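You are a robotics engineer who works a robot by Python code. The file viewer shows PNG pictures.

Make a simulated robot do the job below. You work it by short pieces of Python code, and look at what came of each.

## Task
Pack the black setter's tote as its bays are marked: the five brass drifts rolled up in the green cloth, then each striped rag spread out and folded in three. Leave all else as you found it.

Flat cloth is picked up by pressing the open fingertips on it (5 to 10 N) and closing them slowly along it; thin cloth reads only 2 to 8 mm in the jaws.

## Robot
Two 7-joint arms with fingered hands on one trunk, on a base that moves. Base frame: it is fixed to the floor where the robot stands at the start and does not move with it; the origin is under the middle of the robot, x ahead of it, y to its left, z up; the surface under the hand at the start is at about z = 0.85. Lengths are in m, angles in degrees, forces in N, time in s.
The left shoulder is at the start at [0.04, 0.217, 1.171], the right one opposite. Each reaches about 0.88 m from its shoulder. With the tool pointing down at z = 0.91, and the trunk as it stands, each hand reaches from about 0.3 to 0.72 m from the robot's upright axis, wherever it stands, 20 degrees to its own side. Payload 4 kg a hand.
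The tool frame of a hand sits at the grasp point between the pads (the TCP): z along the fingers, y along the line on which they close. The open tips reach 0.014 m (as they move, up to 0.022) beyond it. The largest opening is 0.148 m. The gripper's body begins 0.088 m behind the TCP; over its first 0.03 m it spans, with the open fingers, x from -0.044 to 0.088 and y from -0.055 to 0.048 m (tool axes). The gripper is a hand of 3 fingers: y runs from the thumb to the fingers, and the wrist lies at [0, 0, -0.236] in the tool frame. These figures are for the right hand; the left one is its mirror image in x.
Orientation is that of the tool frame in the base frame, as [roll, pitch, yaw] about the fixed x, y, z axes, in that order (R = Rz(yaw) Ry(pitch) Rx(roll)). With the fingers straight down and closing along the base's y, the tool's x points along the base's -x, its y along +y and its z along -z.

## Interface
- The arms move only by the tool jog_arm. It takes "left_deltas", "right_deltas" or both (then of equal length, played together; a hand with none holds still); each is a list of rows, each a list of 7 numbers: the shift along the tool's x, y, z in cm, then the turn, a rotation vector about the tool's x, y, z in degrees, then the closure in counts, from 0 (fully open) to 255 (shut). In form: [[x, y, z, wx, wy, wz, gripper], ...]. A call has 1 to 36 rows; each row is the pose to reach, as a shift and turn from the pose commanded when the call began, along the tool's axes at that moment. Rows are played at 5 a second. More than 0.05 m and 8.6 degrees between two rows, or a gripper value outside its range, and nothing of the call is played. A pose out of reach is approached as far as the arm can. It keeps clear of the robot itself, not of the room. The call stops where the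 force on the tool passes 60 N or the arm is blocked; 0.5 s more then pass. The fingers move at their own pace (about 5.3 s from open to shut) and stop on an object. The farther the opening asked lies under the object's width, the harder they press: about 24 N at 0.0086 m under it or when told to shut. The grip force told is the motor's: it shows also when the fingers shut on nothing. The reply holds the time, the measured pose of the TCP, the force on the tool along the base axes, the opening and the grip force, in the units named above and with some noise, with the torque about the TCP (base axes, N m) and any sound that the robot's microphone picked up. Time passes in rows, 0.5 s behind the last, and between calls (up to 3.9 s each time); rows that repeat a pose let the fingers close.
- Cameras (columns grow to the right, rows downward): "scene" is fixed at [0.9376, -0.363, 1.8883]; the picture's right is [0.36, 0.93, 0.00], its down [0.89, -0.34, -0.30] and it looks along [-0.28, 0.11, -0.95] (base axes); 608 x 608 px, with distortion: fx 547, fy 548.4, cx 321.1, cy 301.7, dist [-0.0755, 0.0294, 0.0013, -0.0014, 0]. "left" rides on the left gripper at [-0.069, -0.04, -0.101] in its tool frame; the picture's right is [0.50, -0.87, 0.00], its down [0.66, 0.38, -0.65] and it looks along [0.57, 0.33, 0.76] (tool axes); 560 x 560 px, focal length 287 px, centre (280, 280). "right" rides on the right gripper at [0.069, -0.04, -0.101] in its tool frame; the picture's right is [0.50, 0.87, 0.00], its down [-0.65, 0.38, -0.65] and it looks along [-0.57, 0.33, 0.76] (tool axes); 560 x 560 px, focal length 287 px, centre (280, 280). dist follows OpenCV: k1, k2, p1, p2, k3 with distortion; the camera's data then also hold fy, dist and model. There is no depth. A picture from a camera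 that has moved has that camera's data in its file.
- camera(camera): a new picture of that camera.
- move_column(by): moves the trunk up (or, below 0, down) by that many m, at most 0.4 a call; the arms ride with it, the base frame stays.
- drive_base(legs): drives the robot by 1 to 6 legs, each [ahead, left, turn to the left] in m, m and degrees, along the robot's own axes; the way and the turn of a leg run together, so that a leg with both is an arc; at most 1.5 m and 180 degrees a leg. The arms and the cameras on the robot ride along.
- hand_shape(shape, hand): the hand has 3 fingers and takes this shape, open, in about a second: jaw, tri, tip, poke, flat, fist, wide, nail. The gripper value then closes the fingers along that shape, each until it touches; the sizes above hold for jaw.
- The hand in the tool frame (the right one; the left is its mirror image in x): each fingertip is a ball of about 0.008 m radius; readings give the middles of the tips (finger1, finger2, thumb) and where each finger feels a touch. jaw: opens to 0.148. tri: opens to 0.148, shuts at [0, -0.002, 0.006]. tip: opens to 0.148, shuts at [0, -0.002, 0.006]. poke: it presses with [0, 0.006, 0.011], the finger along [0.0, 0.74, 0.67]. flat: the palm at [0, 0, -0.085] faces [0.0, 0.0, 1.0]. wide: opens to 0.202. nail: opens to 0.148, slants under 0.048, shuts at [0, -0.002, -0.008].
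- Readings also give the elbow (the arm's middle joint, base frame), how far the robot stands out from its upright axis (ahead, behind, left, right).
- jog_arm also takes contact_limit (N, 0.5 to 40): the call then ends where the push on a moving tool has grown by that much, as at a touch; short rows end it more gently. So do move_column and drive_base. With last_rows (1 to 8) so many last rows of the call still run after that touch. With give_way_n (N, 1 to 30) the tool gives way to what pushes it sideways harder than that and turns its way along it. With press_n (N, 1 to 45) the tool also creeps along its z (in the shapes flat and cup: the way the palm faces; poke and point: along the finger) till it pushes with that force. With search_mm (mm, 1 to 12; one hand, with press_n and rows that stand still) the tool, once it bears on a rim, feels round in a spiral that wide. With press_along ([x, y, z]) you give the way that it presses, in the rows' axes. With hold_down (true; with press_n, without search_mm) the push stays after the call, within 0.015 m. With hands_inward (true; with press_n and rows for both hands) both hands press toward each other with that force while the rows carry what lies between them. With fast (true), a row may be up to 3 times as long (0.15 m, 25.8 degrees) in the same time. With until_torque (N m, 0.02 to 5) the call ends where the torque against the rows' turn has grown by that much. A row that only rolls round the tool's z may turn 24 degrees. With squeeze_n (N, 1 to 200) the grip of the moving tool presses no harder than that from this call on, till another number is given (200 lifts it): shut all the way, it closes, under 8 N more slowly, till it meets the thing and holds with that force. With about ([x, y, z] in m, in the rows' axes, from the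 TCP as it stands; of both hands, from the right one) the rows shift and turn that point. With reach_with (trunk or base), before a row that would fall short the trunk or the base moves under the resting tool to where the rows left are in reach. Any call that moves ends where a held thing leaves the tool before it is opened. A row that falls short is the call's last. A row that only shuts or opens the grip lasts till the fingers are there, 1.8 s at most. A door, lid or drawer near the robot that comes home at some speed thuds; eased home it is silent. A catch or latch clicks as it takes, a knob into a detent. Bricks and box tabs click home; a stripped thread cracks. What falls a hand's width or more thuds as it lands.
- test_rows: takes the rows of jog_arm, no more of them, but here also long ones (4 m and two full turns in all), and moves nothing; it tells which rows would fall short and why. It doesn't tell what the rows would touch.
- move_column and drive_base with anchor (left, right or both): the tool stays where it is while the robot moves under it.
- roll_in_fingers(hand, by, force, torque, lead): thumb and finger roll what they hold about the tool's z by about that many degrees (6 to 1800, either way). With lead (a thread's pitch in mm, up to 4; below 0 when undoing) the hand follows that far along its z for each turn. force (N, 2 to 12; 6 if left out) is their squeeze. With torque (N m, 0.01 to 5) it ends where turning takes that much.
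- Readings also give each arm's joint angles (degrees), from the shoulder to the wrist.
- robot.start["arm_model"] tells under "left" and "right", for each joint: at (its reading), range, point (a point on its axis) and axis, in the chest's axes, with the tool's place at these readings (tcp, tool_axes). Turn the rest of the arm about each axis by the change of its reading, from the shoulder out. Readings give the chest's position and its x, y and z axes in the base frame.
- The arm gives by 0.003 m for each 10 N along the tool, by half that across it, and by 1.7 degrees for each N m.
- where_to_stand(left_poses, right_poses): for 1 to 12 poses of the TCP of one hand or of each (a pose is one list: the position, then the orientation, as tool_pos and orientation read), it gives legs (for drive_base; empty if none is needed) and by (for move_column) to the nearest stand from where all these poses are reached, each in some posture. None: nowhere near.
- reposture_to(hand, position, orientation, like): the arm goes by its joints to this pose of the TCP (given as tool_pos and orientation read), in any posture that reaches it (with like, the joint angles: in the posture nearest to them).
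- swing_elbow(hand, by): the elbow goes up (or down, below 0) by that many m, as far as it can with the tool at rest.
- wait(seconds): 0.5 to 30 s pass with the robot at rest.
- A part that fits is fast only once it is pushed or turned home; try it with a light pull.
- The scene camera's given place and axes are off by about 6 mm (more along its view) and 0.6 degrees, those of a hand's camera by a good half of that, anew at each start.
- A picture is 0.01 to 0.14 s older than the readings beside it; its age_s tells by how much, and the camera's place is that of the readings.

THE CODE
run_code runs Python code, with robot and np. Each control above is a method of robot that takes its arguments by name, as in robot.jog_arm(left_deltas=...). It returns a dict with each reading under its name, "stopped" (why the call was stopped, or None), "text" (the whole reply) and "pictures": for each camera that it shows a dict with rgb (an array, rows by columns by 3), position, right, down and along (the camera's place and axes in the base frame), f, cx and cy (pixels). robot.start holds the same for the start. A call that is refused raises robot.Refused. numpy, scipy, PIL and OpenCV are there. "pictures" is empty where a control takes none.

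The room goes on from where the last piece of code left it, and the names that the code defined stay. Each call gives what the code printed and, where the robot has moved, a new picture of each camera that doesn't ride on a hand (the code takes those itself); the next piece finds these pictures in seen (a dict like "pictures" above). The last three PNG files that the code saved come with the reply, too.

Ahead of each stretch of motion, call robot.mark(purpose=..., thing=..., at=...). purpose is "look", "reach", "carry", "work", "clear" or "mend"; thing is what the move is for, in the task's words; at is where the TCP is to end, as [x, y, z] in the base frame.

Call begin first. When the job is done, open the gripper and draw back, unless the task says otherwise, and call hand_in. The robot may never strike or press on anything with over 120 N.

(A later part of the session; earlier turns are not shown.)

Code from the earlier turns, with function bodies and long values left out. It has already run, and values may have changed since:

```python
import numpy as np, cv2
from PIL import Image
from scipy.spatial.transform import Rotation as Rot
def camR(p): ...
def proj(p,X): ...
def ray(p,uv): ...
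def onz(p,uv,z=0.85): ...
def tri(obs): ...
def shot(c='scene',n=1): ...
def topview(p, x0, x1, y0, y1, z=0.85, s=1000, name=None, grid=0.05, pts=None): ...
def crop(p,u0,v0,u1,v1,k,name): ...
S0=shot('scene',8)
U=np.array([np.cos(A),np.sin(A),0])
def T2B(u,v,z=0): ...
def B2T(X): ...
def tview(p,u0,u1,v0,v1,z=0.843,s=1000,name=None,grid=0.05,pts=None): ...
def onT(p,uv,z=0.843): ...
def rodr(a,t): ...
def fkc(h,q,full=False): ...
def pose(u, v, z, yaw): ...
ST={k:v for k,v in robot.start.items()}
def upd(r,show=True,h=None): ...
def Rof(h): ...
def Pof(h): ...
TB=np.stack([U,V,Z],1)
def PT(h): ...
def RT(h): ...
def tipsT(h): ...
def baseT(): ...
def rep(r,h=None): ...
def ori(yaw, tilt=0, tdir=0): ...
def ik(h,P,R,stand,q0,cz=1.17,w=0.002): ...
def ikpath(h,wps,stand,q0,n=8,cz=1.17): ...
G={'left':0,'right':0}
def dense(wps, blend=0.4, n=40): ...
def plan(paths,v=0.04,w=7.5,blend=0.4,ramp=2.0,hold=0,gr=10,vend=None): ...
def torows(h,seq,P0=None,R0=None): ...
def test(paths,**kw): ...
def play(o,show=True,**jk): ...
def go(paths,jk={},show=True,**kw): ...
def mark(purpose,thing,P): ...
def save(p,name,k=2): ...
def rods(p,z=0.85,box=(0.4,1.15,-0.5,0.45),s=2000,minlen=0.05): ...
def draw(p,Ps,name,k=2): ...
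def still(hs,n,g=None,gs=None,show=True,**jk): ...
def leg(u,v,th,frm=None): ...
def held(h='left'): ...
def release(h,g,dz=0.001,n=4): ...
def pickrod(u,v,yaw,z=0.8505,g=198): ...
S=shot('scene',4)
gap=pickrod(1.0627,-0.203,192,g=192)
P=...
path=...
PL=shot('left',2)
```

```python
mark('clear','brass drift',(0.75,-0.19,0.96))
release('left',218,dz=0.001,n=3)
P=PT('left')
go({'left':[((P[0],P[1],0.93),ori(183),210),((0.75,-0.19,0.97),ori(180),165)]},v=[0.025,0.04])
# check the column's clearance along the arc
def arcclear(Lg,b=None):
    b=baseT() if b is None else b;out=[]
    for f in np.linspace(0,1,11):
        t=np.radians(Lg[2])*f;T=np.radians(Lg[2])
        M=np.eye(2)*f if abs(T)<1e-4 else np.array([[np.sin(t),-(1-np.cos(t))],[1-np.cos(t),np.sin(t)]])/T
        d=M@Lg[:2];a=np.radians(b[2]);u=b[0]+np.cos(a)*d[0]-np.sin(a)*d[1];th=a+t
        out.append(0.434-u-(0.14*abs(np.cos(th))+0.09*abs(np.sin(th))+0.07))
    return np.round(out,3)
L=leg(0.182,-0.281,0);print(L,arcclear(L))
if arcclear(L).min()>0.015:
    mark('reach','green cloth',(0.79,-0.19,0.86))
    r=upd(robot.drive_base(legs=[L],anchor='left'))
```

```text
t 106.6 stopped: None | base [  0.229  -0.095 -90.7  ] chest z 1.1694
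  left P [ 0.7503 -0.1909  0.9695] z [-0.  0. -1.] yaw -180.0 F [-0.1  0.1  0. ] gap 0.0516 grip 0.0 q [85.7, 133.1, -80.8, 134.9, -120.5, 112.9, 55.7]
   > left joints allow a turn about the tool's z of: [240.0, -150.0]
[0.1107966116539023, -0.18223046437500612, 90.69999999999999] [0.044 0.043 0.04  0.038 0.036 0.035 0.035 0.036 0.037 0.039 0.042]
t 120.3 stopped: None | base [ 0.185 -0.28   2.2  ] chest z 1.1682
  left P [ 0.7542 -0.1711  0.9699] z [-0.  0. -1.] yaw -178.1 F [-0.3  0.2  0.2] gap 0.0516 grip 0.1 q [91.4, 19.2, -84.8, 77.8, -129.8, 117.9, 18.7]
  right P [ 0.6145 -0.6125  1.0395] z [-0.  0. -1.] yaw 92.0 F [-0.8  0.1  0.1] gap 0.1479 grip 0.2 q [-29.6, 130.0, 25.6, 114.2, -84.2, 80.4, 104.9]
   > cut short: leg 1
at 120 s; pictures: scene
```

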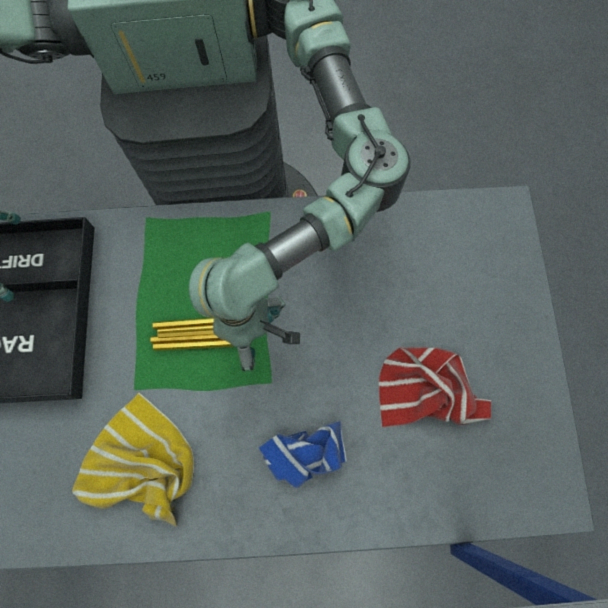

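```python
_shot=shot
def shot(c='scene',n=1):
    q=_shot(c,n)
    if c=='scene': q['position']=q['position']-0.007*U
    return q
S0=dict(S0);S0['position']=S0['position']-0.007*U
mark('reach','green cloth',(0.782,-0.193,0.867))
upd(robot.hand_shape(shape='jaw',hand='left'),show=False);G['left']=0
path={'left':[((0.775,-0.185,0.95),ori(180),130),((0.782,-0.193,0.885),ori(180),165)],'right':[((0.765,-0.385,0.96),ori(176),130),((0.782,-0.369,0.885),ori(180),165)]}
test(path)
go(path,v=[0.04,0.02],jk=dict(squeeze_n=200))
print(tipsT('left').round(3),tipsT('right').round(3))
PL=shot('left',2);PR=shot('right',2);draw(PL,tipsT('left'),'a.png');draw(PR,tipsT('right'),'b.png')
```

```text
19 rows; right hand would fall short: row 11, 12, 13, 14, 15, 16, 17, 18, 19 (row 11: joint 1, 2 at its end (1 is at the shoulder); short by 0.015 m and 4.0 degrees; another posture of the arm reaches the last pose; with reach_with the robot looks for a place from which the rows are in reach)
left fingertips at the last pose, as now bent (base frame): [[0.669, -0.34, 0.879], [0.627, -0.473, 0.88], [0.765, -0.444, 0.88]]
right fingertips at the last pose, as now bent (base frame): [[0.572, -0.643, 0.88], [0.615, -0.507, 0.88], [0.711, -0.612, 0.88]]
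t 125.0 stopped: None | base [ 0.185 -0.28   2.2  ] chest z 1.1674
  left P [ 0.7693 -0.1799  0.9555] z [-0. -0. -1.] yaw -179.5 F [-0.4  0.2  0.2] gap 0.0898 grip 0.0 q [90.4, 16.6, -85.4, 72.7, -129.8, 115.9, 15.9]
  right P [ 0.7178 -0.4535  0.9856] z [ 0.  0. -1.] yaw 150.3 F [-0.  -0.2  0.4] gap 0.0893 grip 0.0 q [-65.7, 146.1, 62.2, 96.0, -97.3, 89.1, 60.2]
   > right hand out of reach, approached as far as the arm can: row 11 (row 11: joint 1, 2 at its end (1 is at the shoulder); short by 0.018 m and 5.0 degrees)
   > left joints allow a turn about the tool's z of: [190.0, -170.0]
   > right joints allow a turn about the tool's z of: [110.0, -230.0]
[[ 0.741 -0.134  0.949]
 [ 0.742 -0.226  0.949]
 [ 0.822 -0.179  0.95 ]] [[ 0.673 -0.48   0.979]
 [ 0.718 -0.401  0.979]
 [ 0.764 -0.48   0.98 ]]
at 125 s; pictures: scene, a.png, b.png
```

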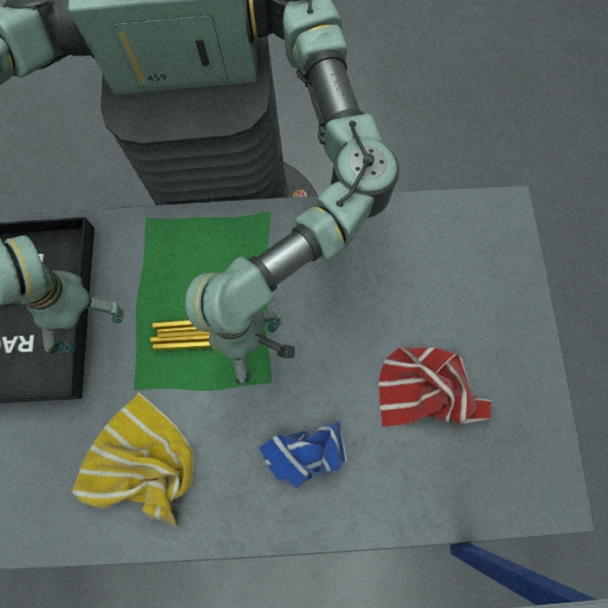

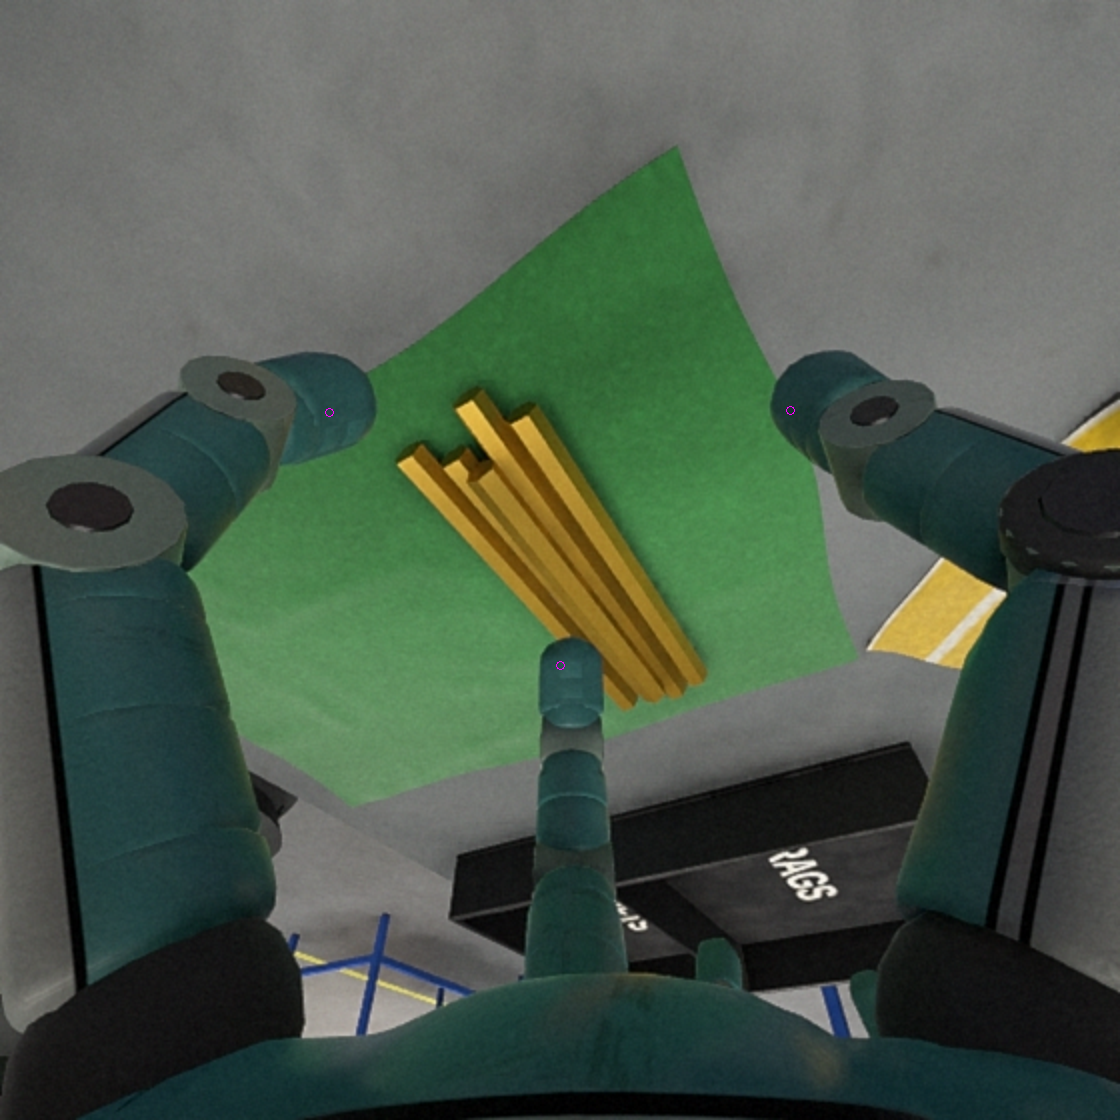

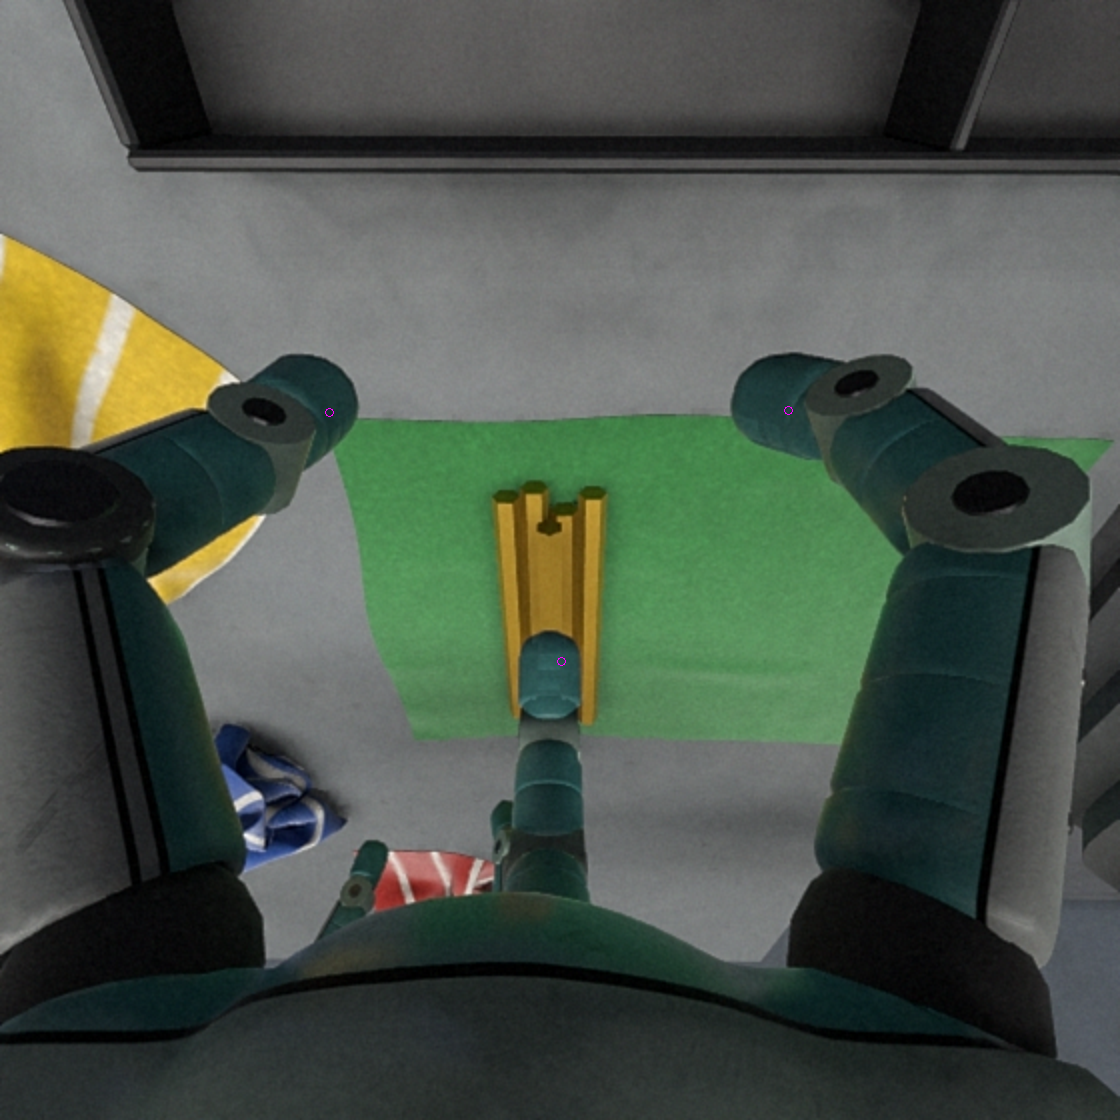

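```python
b=baseT()
for s3 in (1,-1):
  for s5 in (1,-1):
    q,e,er=ik('right',(0.76,-0.39,0.98),ori(180),b,[90,19,85*s3,75,128*s5,-116*s5,0],w=0.02);X,Rt,Pj,Ax=fkc('right',q,True);print(q.round(0),round(e,1),round(er,1),'elbow',Pj[3].round(3))
print(fkc('left',ST['left_joint angles'],True)[2][3].round(3))
```

```text
[  75.   18.  -52.   77.  138. -161.  -58.] 0.4 0.3 elbow [ 0.383 -0.304 -0.073]
[  80.   21.  -63.   77. -161.  143.   -3.] 0.2 0.2 elbow [ 0.383 -0.32  -0.045]
[  81.   21.  -65.   77.  131. -141.  -71.] 0.7 0.1 elbow [ 0.383 -0.321 -0.04 ]
[  91.   24.  -84.   77. -131.  120.   15.] 0.2 0.0 elbow [ 0.381 -0.335  0.012]
[0.394 0.294 0.007]
at 125 s; pictures: none, as the robot has not moved
```

```python
def poseB(P,R): return [float(x) for x in T2B(*P)],[float(x) for x in Rot.from_matrix(TB@R).as_euler('xyz',degrees=True)]
pp,oo=poseB((0.76,-0.40,0.985),ori(180))
mark('reach','green cloth',(0.782,-0.369,0.867))
try:
    r=upd(robot.reposture_to(hand='right',position=pp,orientation=oo,like=[91,24,-84,77,-131,120,15]))
except robot.Refused as e: print('refused',e)
```

```text
t 131.2 stopped: None | base [ 0.185 -0.28   2.2  ] chest z 1.1699
  left P [ 0.7693 -0.1796  0.9555] z [-0. -0. -1.] yaw -179.5 F [-0.1 -0.3  0.7] gap 0.0898 grip 0.2 q [89.9, 16.6, -85.0, 72.9, -130.5, 116.1, 15.9]
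  right P [ 0.7599 -0.3997  0.9847] z [-0.    0.01 -1.  ] yaw 179.9 F [0.2 0.1 0.2] gap 0.0894 grip 0.0 q [93.1, 26.5, -85.1, 81.9, -128.3, 118.6, 17.6]
at 131 s; pictures: scene
```

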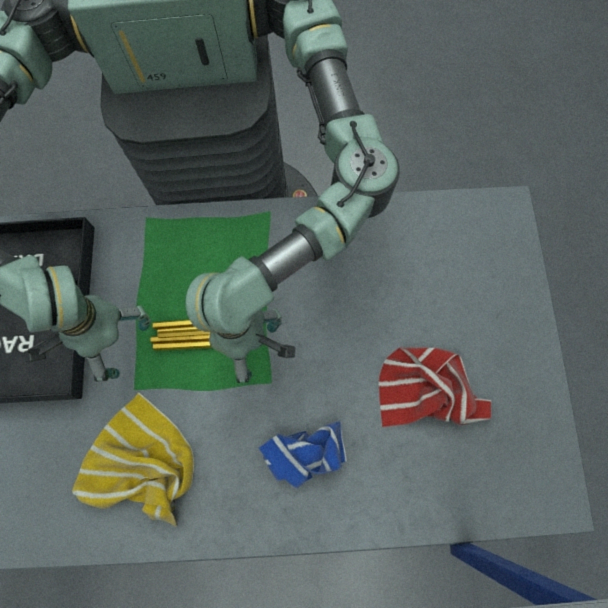

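```python
def ok(o,quiet=True):
    N=len(next(iter(o.values())));idx=np.unique(np.linspace(0,N-1,min(N,36)).round().astype(int))
    r=robot.test_rows(**{h+'_deltas':torows(h,[s[i] for i in idx]) for h,s in o.items()});good='every row is in reach' in r['text']
    if not good or not quiet: print(N,'rows;',r['text'].split('\n')[0])
    return good
def go(paths,jk={},show=True,force=False,**kw):
    o=plan(paths,**kw)
    if not ok(o) and not force: raise RuntimeError('out of reach')
    return play(o,show,**jk)
def both(name='a.png',n=2,k=1.5):
    global PL,PR
    PL=shot('left',n);PR=shot('right',n)
    im=np.concatenate([PR['rgb'],PL['rgb']],1);Image.fromarray(im).resize((int(im.shape[1]*k),int(im.shape[0]*k)),Image.BICUBIC).save(name)
go({'left':[((0.782,-0.193,0.92),ori(180),160),((0.782,-0.193,0.880),ori(180),165)],'right':[((0.782,-0.369,0.93),ori(180),160),((0.782,-0.369,0.880),ori(180),165)]},v=[0.03,0.015])
print(tipsT('left').round(3),tipsT('right').round(3))
both()
a=tview(PL,0.68,0.86,-0.3,-0.12,z=0.853,s=3500,name='b.png',grid=0.02,pts=tipsT('left'))
a=tview(PR,0.68,0.86,-0.44,-0.26,z=0.853,s=3500,name='c.png',grid=0.02,pts=tipsT('right'))
```

```text
t 133.4 stopped: None | base [ 0.185 -0.28   2.2  ] chest z 1.1685
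  left P [ 0.7816 -0.1934  0.8803] z [-0. -0. -1.] yaw -180.0 F [-0.5  0.3  0.4] gap 0.0526 grip 0.0 q [82.9, 13.0, -85.9, 66.6, -132.3, 108.5, 16.4]
  right P [ 0.7818 -0.3696  0.8806] z [-0. -0. -1.] yaw 180.0 F [-0.4 -0.2  0.3] gap 0.0529 grip 0.0 q [82.4, 19.9, -85.3, 72.7, -133.0, 109.4, 19.3]
   > left joints allow a turn about the tool's z of: [190.0, -170.0]
   > right joints allow a turn about the tool's z of: [170.0, -200.0]
[[ 0.765 -0.164  0.874]
 [ 0.764 -0.223  0.874]
 [ 0.816 -0.194  0.874]] [[ 0.765 -0.4    0.875]
 [ 0.765 -0.341  0.875]
 [ 0.816 -0.369  0.874]]
at 133 s; pictures: scene, a.png, b.png, c.png
```

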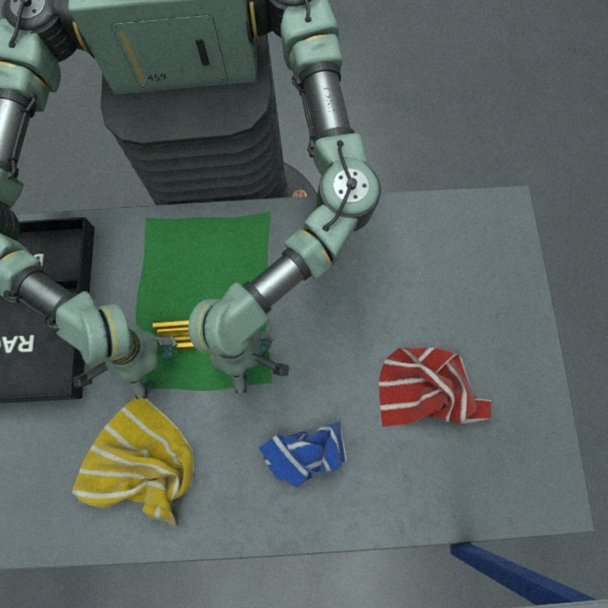

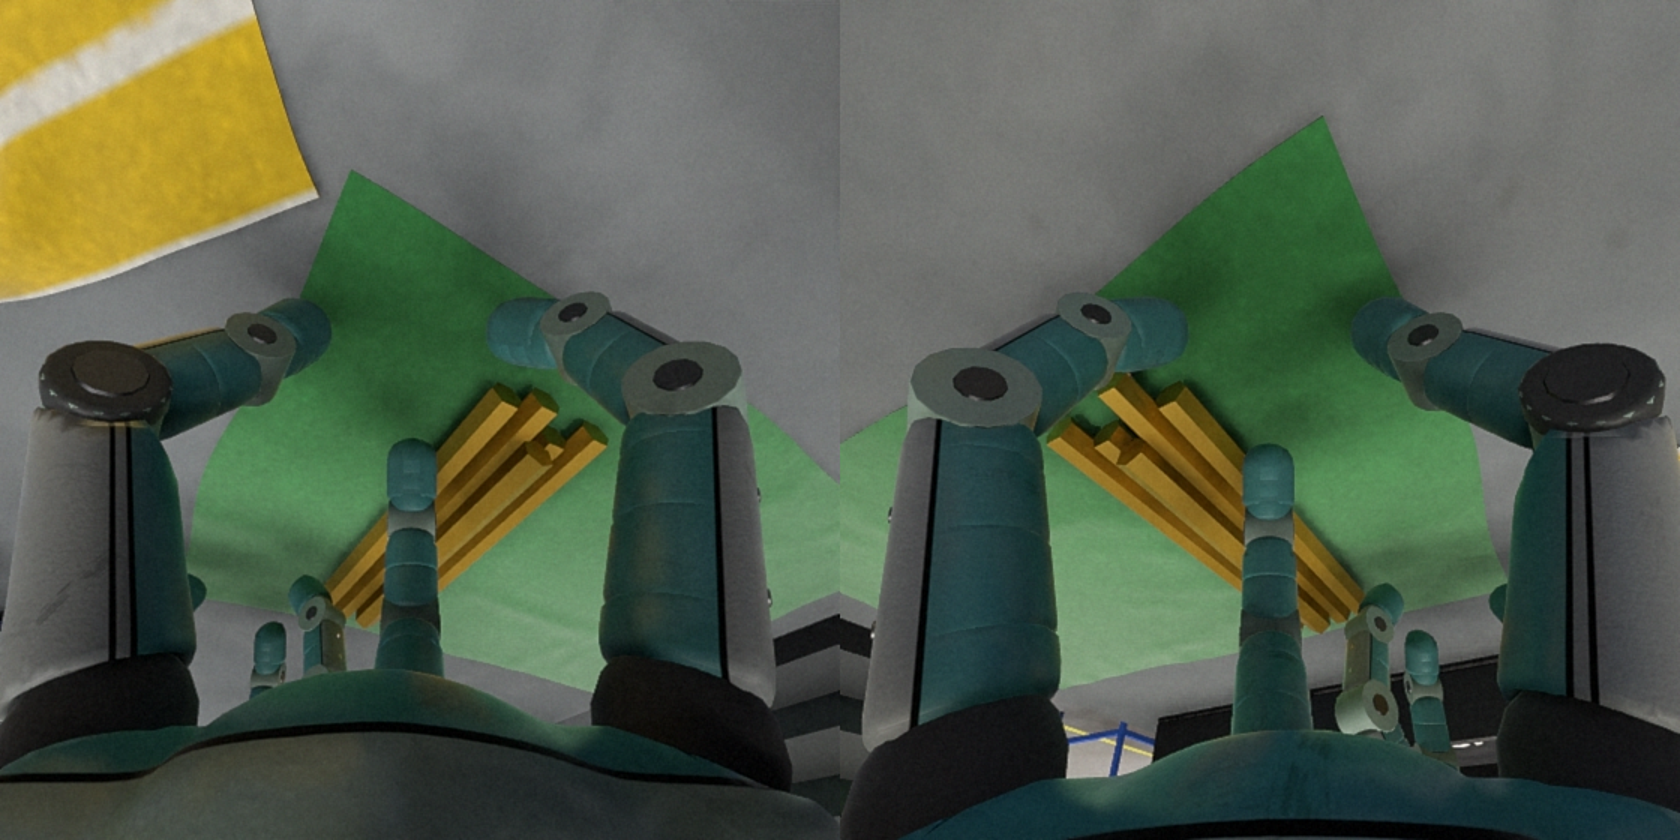

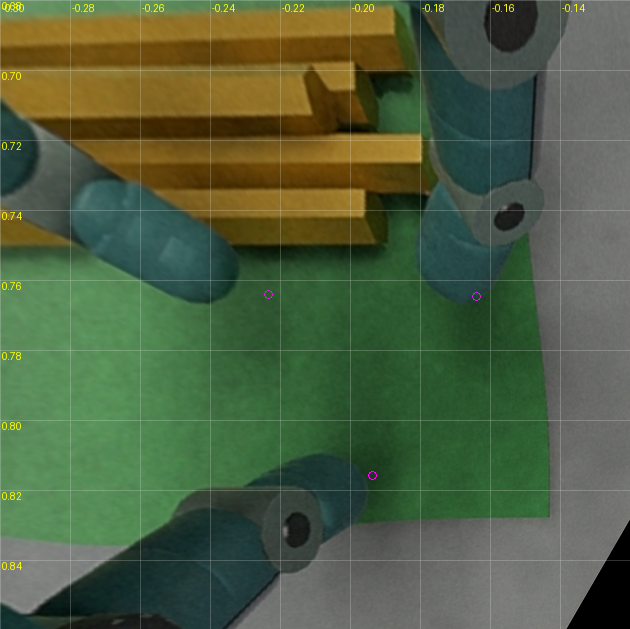

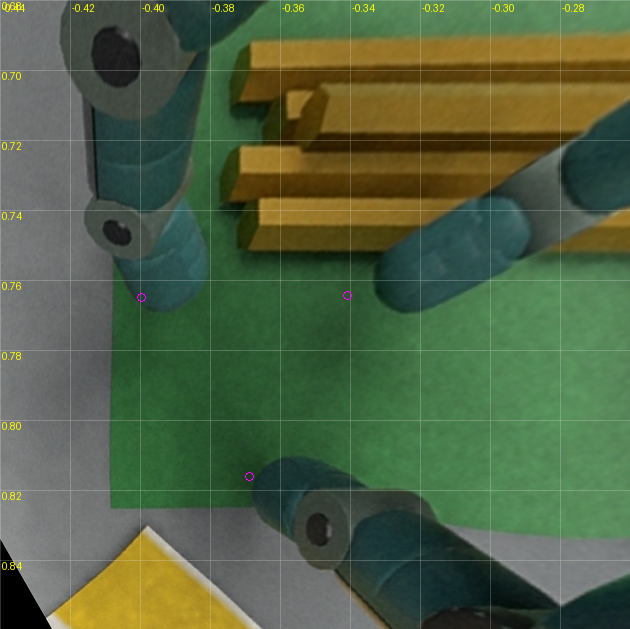

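```python
go({'left':[((0.7835,-0.191,0.869),ori(180),165)],'right':[((0.7825,-0.366,0.869),ori(180),165)]},v=0.006,ramp=1,show=False)
still(['left','right'],4,press_n=6)
def closepress(hs,shift,n=12,N=6,g1=255,hold=2,**jk):
    o={}
    for h in hs:
        P=PT(h);R=RT(h);g0=G[h];s=np.array(shift[h] if isinstance(shift,dict) else shift,float)
        o[h]=[(P+s*f,R,g0+(g1-g0)*f) for f in list(np.arange(1,n+1)/n)+[1]*hold]
    return play(o,press_n=N,**jk)
closepress(['left','right'],(-0.011,0,0))
print(ST['left_fingertips'],ST['right_fingertips'])
both()
```

```text
t 136.2 stopped: None | base [ 0.185 -0.28   2.2  ] chest z 1.1685
  left P [ 0.784  -0.1908  0.8659] z [ 0.01  0.   -1.  ] yaw 180.0 F [-2.  -0.4  7.5] gap 0.0528 grip 0.0 q [81.4, 12.8, -86.1, 65.3, -132.8, 106.6, 16.4]
  right P [ 0.7825 -0.3653  0.8644] z [-0. -0. -1.] yaw 179.9 F [-0.4 -0.8  7.2] gap 0.053 grip 0.1 q [80.7, 18.9, -85.3, 70.9, -133.4, 107.6, 19.5]
   > left_mean force: [-1.2, 0.18, 4.23]
   > right_mean force: [-0.21, -0.21, 3.67]
   > left joints allow a turn about the tool's z of: [190.0, -170.0]
   > right joints allow a turn about the tool's z of: [170.0, -200.0]
t 137.6 stopped: stopped in row 2 (left hand): the held thing left the tool; the commanded pose is now the measured one | base [ 0.185 -0.28   2.2  ] chest z 1.1686
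  left P [ 0.7827 -0.1912  0.8659] z [ 0.01 -0.   -1.  ] yaw 179.9 F [-2.   0.1  6.3] gap 0.0432 grip 0.1 q [81.3, 13.1, -86.0, 66.1, -132.9, 106.4, 16.9]
  right P [ 0.7813 -0.3653  0.8646] z [ 0.01 -0.   -1.  ] yaw 179.9 F [-1.  -0.5  6.1] gap 0.0436 grip 0.1 q [80.6, 19.3, -85.2, 72.0, -133.7, 107.3, 20.4]
   > left joints allow a turn about the tool's z of: [190.0, -170.0]
   > right joints allow a turn about the tool's z of: [170.0, -200.0]
   > stopped in row 2 (left hand): the held thing left the tool; the commanded pose is now the measured one
[[-0.0254, 0.0145, 0.0061], [0.0244, 0.0144, 0.0066], [-0.0003, -0.0302, 0.0059]] [[0.0246, 0.0148, 0.0065], [-0.0252, 0.0151, 0.0061], [-0.0006, -0.0313, 0.0065]]
at 139 s; pictures: scene, a.png
```

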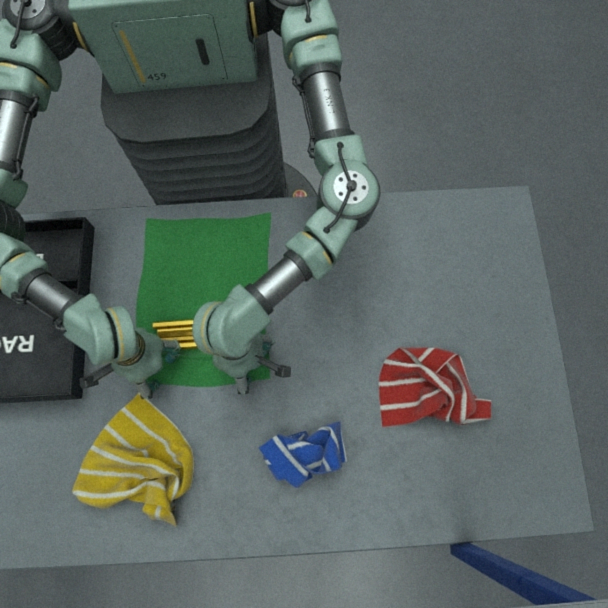

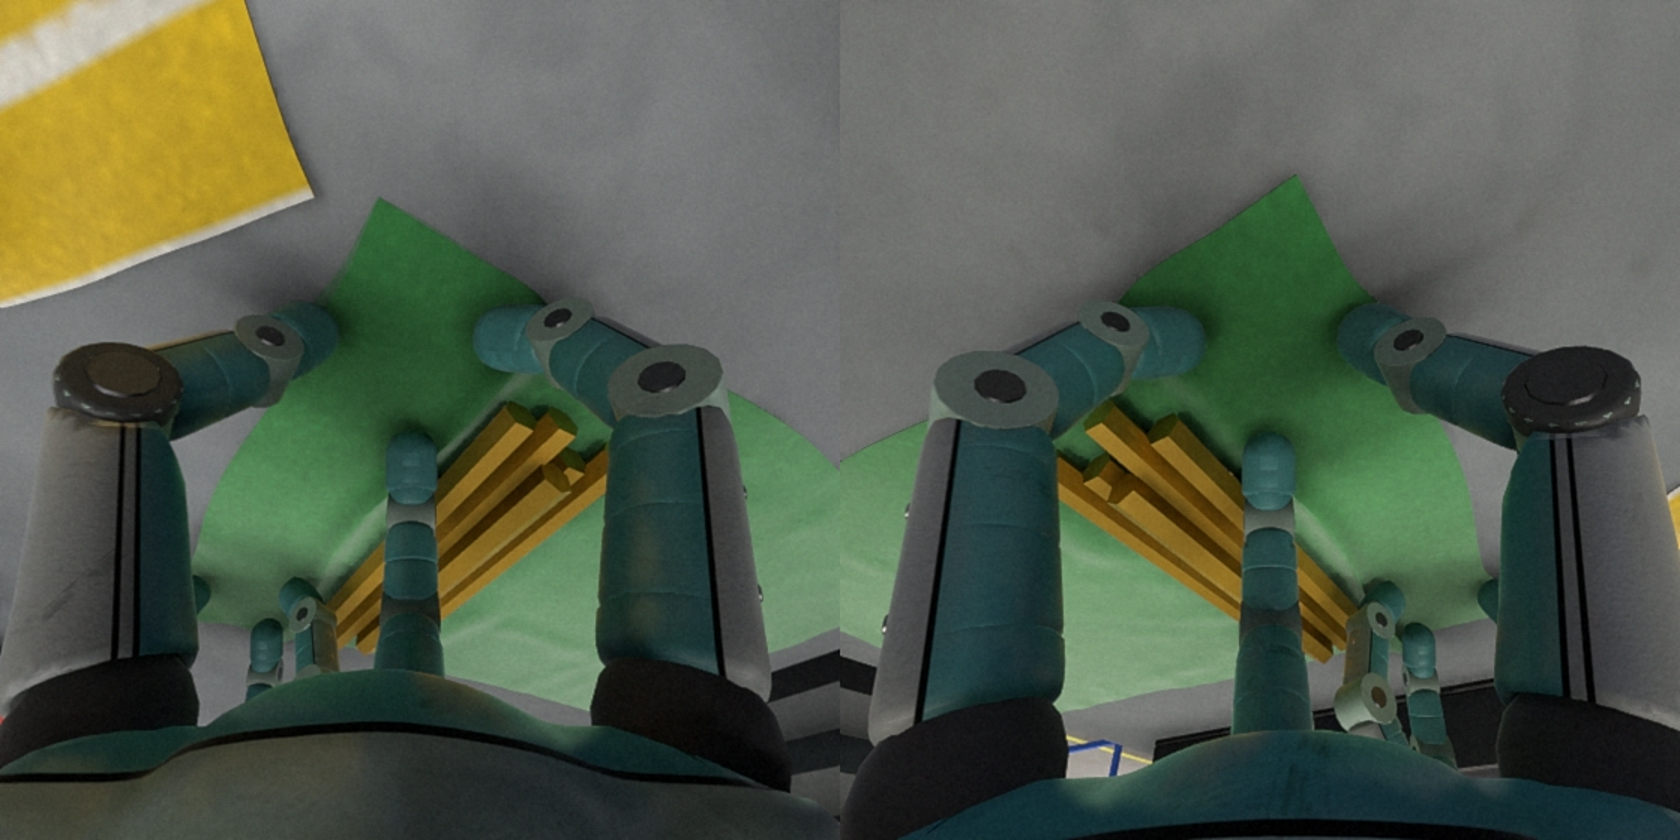

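```python
def g_of(gap): return int(round(255*(1-gap/0.148)))
for h in G: G[h]=g_of(ST[h+'_finger_gap'])
r=closepress(['left','right'],(-0.009,0,0),n=10)
print(ST['left_fingertips'],ST['right_fingertips'])
both()
```

```text
t 140.5 stopped: stopped in row 1 (right hand): the held thing left the tool; the commanded pose is now the measured one | base [ 0.185 -0.28   2.2  ] chest z 1.1685
  left P [ 0.7828 -0.1913  0.8665] z [ 0.01 -0.   -1.  ] yaw 179.9 F [-0.5 -0.6  2. ] gap 0.0445 grip 0.0 q [81.5, 13.0, -86.1, 66.0, -132.7, 106.8, 16.7]
  right P [ 0.7816 -0.3656  0.8637] z [ 0.01 -0.   -1.  ] yaw -180.0 F [-0.4  0.1  6.9] gap 0.0377 grip 0.1 q [80.6, 19.4, -85.3, 72.2, -133.7, 107.3, 20.4]
   > left joints allow a turn about the tool's z of: [190.0, -170.0]
   > right joints allow a turn about the tool's z of: [170.0, -200.0]
   > stopped in row 1 (right hand): the held thing left the tool; the commanded pose is now the measured one
[[-0.0258, 0.0147, 0.006], [0.0274, 0.0147, 0.0055], [0.0005, -0.0287, 0.0056]] [[0.0208, 0.0122, 0.0047], [-0.0209, 0.0128, 0.0049], [-0.0001, -0.0255, 0.0054]]
at 142 s; pictures: scene, a.png
```

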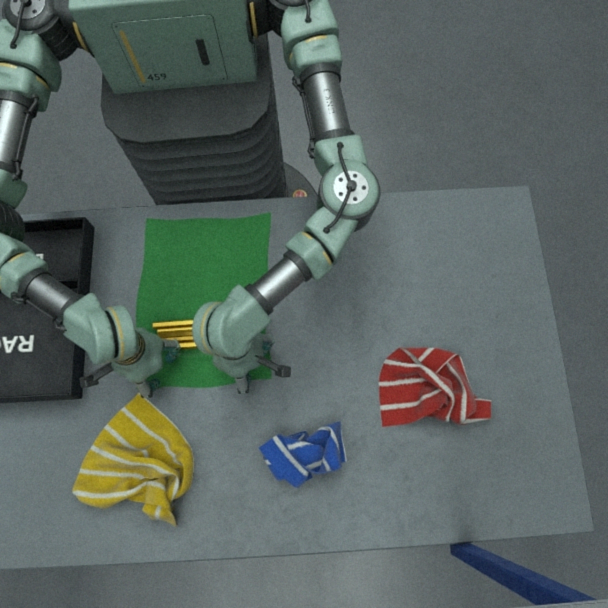

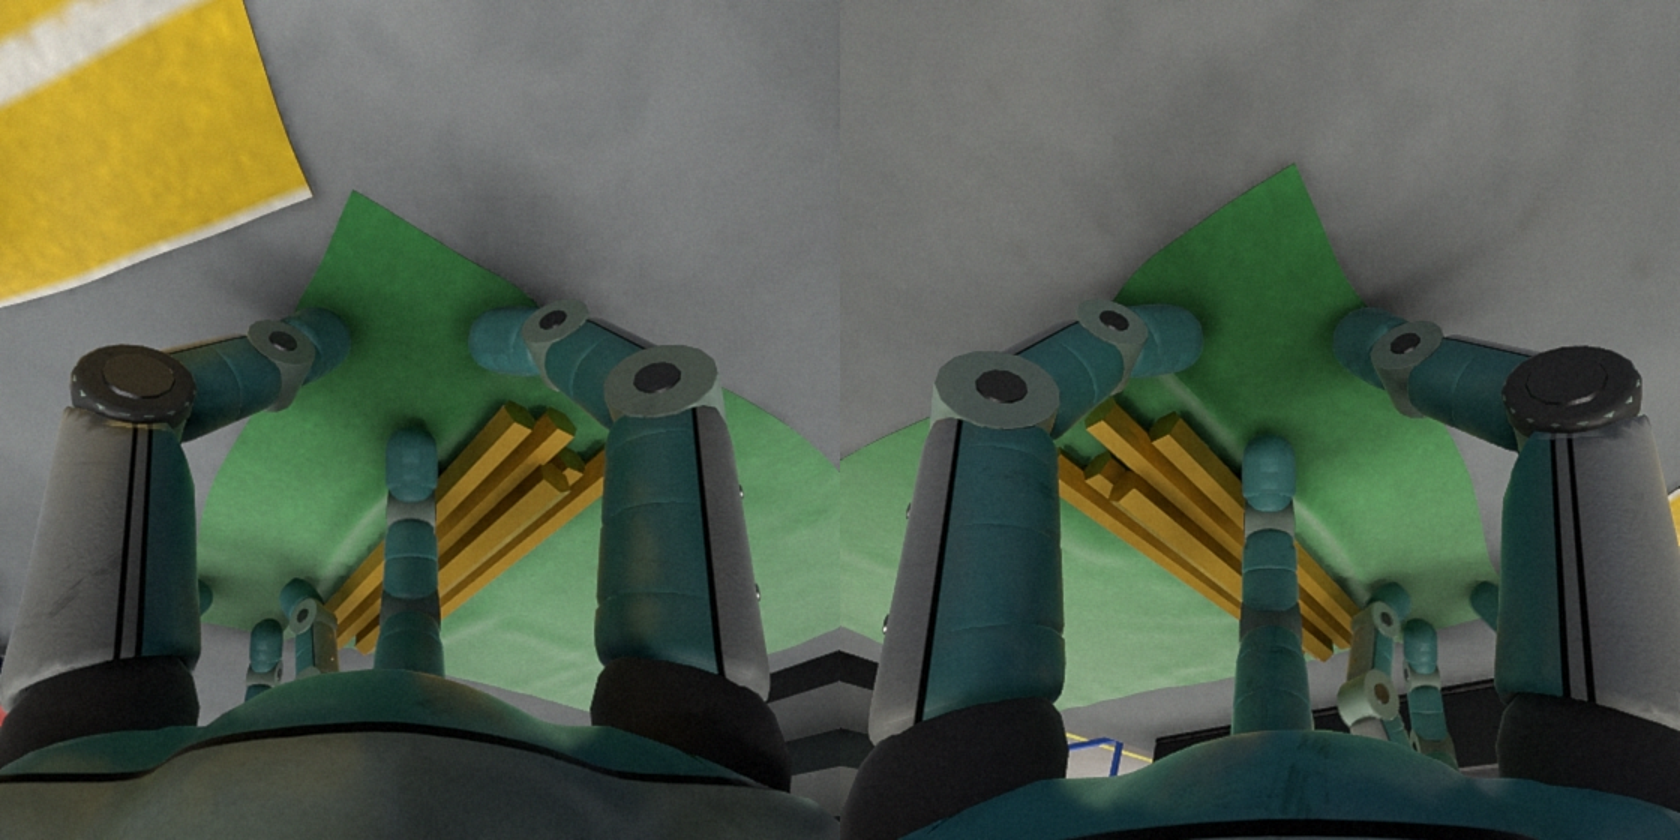

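```python
for h in G: G[h]=g_of(ST[h+'_finger_gap'])
r=robot.jog_arm(left_deltas=[[0,0,0,0,0,0,G['left']]]*3+[[0,0,0,0,0,0,255]]*4,right_deltas=[[0,0,0,0,0,0,G['right']]]*3+[[0,0,0,0,0,0,255]]*4,press_n=7);upd(r);G['left']=G['right']=255
print(ST['left_fingertips'],ST['right_fingertips'])
both()
```

```text
t 149.4 stopped: None | base [ 0.185 -0.28   2.2  ] chest z 1.1685
  left P [ 0.7831 -0.1913  0.8652] z [ 0.01 -0.   -1.  ] yaw 179.9 F [0.  0.5 6.7] gap 0.0014 grip 24.3 q [81.3, 13.0, -86.1, 65.9, -132.8, 106.4, 16.9]
  right P [ 0.7808 -0.3651  0.8648] z [ 0.01 -0.   -1.  ] yaw -180.0 F [-0.  -0.5  6.4] gap 0.0023 grip 24.7 q [80.7, 19.3, -85.3, 72.2, -133.6, 107.4, 20.4]
   > left_mean force: [-0.69, -0.41, 6.41]
   > right_mean force: [-0.17, 0.75, 7.0]
   > left joints allow a turn about the tool's z of: [190.0, -170.0]
   > right joints allow a turn about the tool's z of: [170.0, -200.0]
[[-0.0034, 0.008, 0.0057], [0.0068, 0.0051, -0.0001], [-0.0002, 0.0005, 0.0053]] [[0.0073, 0.0076, 0.0057], [-0.0116, 0.0063, 0.0021], [0.0001, -0.0023, 0.0058]]
at 151 s; pictures: scene, a.png
```

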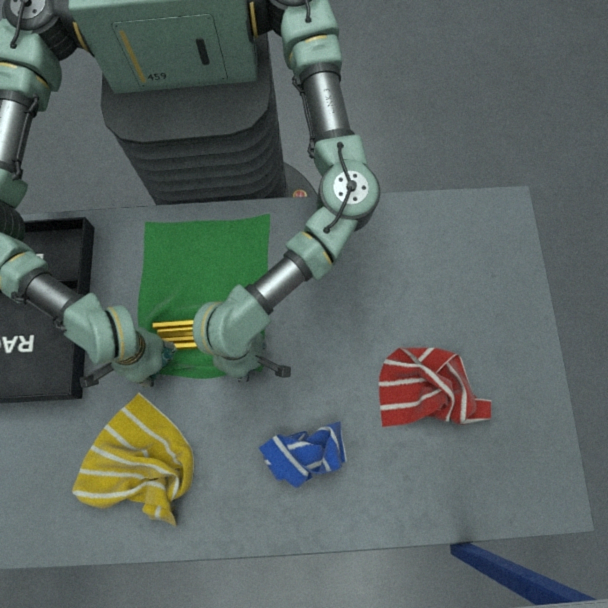

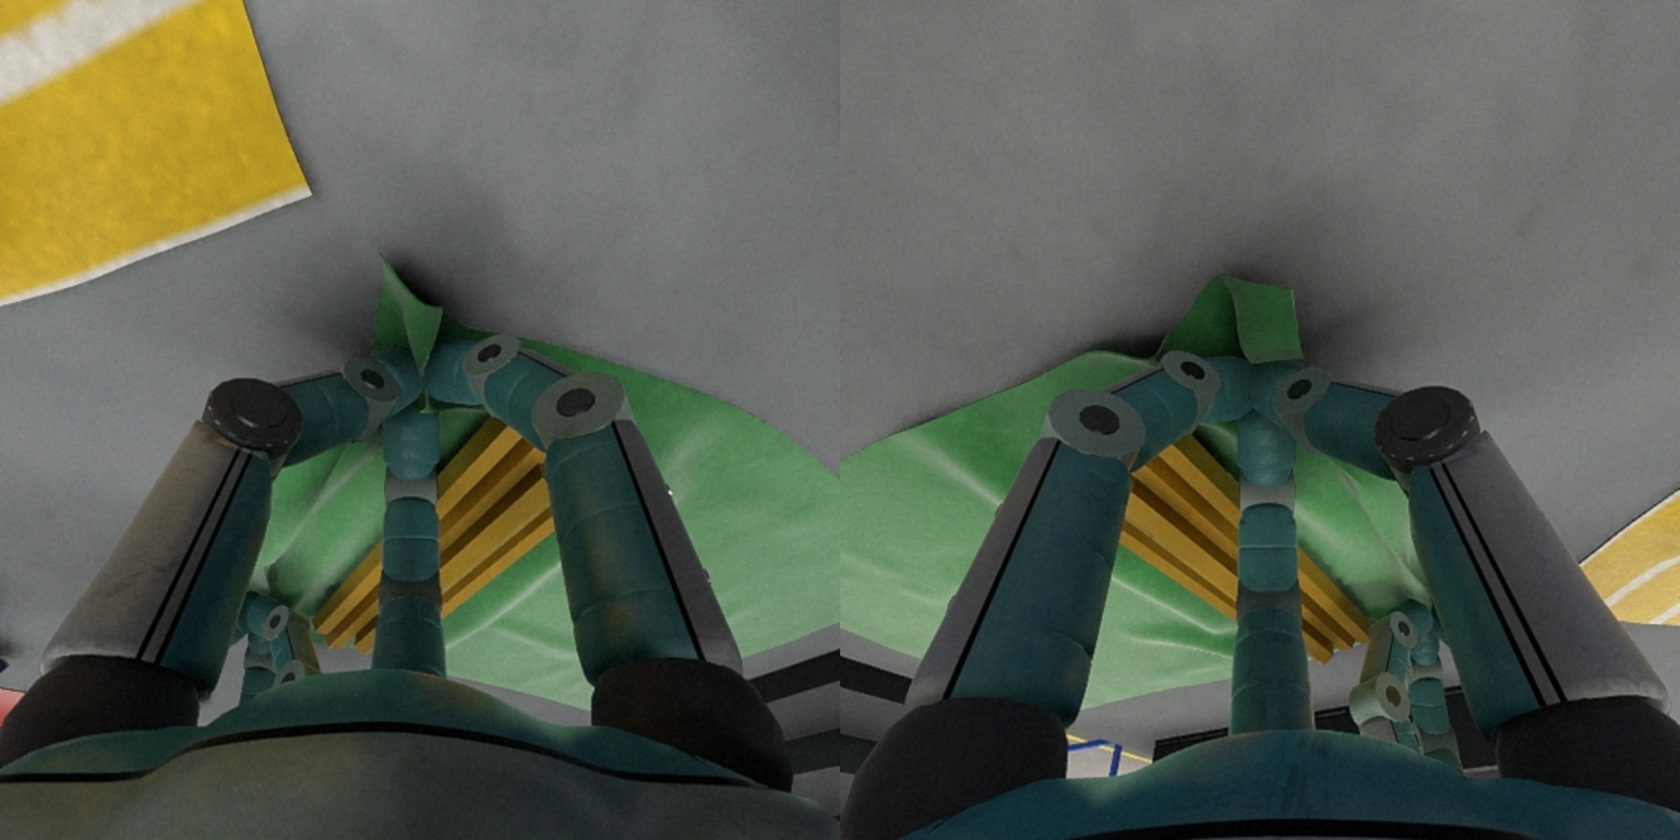

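```python
mark('work','green cloth',(0.68,-0.28,0.89))
vl,vr=PT('left')[1],PT('right')[1]
def two(pts,vl,vr):
    # pts: (u,z,tilt,g[,dv]) ; tilt>0: fingers point away from the robot
    return {'left':[((p[0],vl+(p[4] if len(p)>4 else 0),p[1]),ori(180,p[2],0),p[3]) for p in pts],'right':[((p[0],vr-(p[4] if len(p)>4 else 0),p[1]),ori(180,p[2],0),p[3]) for p in pts]}
go(two([(0.777,0.888,0,255),(0.745,0.905,5,255,0.004)],vl,vr),v=0.01,ramp=1.5)
both()
```

```text
t 152.4 stopped: stopped in row 5 (left hand): the held thing left the tool; the commanded pose is now the measured one | base [ 0.185 -0.28   2.2  ] chest z 1.1684
  left P [ 0.7683 -0.19    0.8889] z [ 0.02 -0.   -1.  ] yaw 179.9 F [-0.7  0.2 -0.4] gap 0.0017 grip 16.0 q [83.4, 15.9, -85.9, 73.9, -133.0, 108.6, 20.8]
  right P [ 0.7689 -0.3668  0.8892] z [ 0.02 -0.   -1.  ] yaw -180.0 F [-0.1  0.4 -0.3] gap 0.0023 grip 24.0 q [82.9, 21.7, -85.2, 78.7, -133.7, 109.7, 23.4]
   > left joints allow a turn about the tool's z of: [200.0, -170.0]
   > right joints allow a turn about the tool's z of: [160.0, -200.0]
   > stopped in row 5 (left hand): the held thing left the tool; the commanded pose is now the measured one
at 154 s; pictures: scene, a.png
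```

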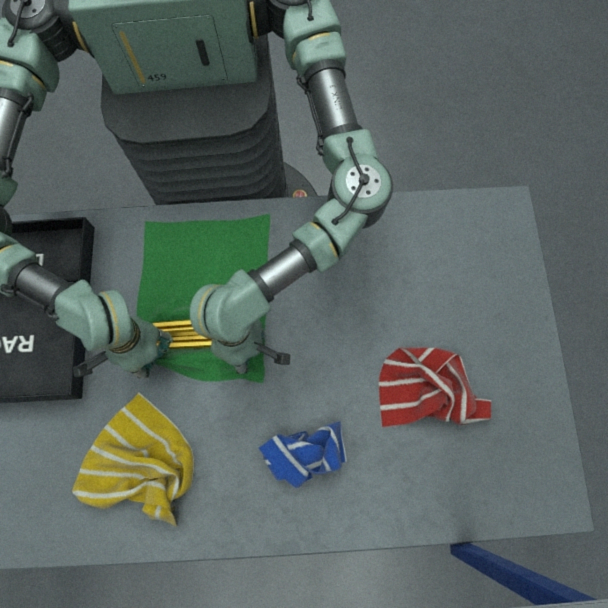

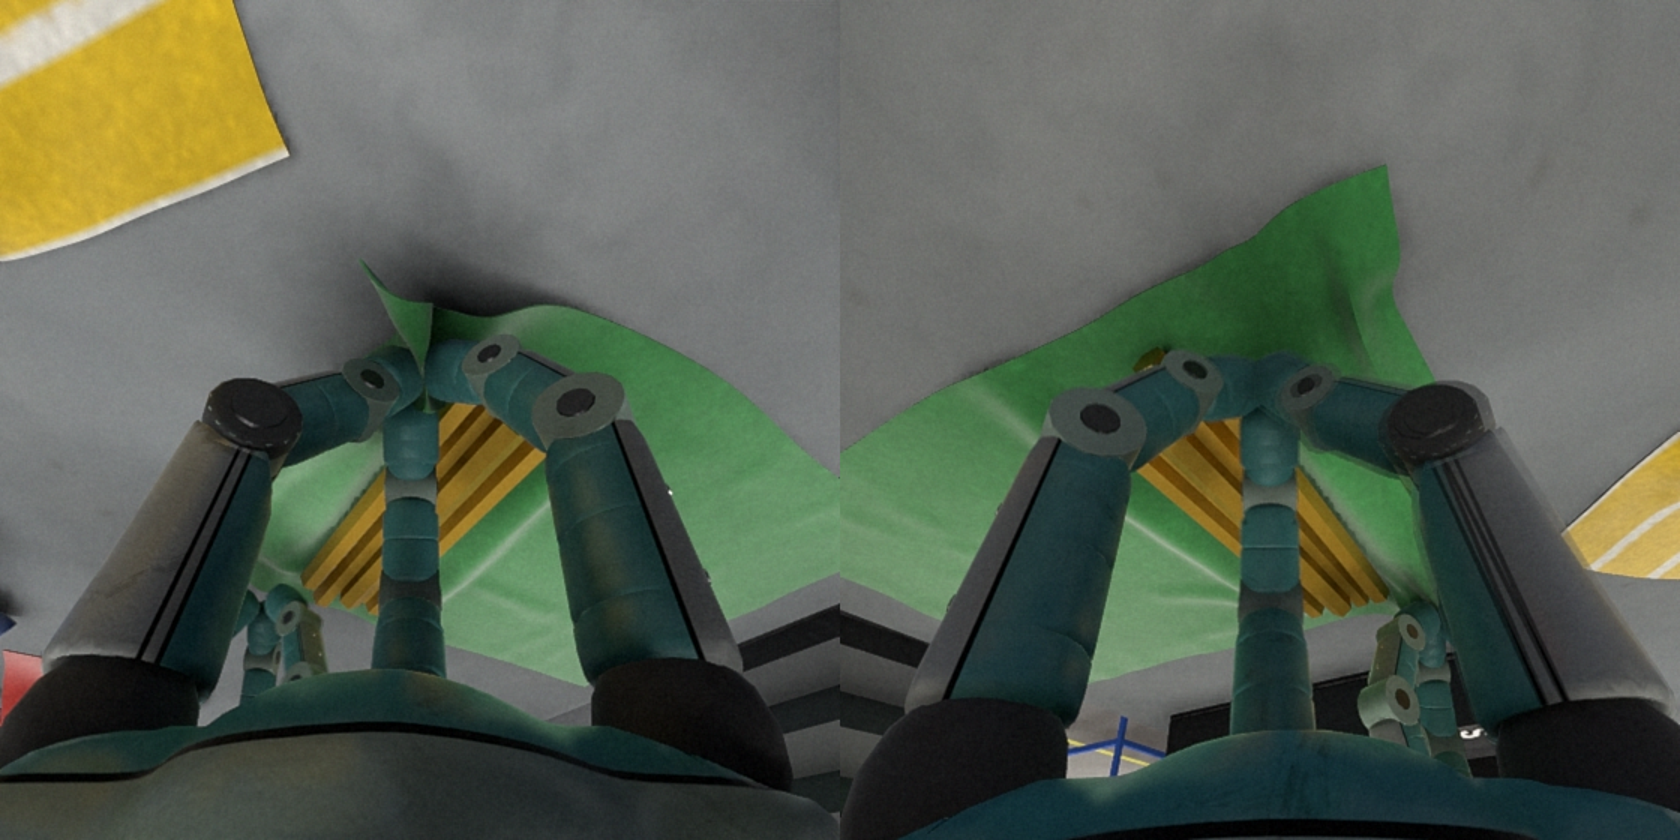

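```python
PL=shot('left',1);PR=shot('right',1)
a=tview(PL,0.68,0.86,-0.3,-0.12,z=0.853,s=4000,name='b.png',grid=0.02,pts=tipsT('left'))
crop(PR,170,130,400,360,4,'c.png')
S=shot('scene',3);tview(S,0.42,0.9,-0.48,-0.08,z=0.853,s=2000,name='a.png')
r=robot.camera(camera='left');print(r['text'])
```

```text
taken
at 161 s; pictures: b.png, c.png, a.png
```

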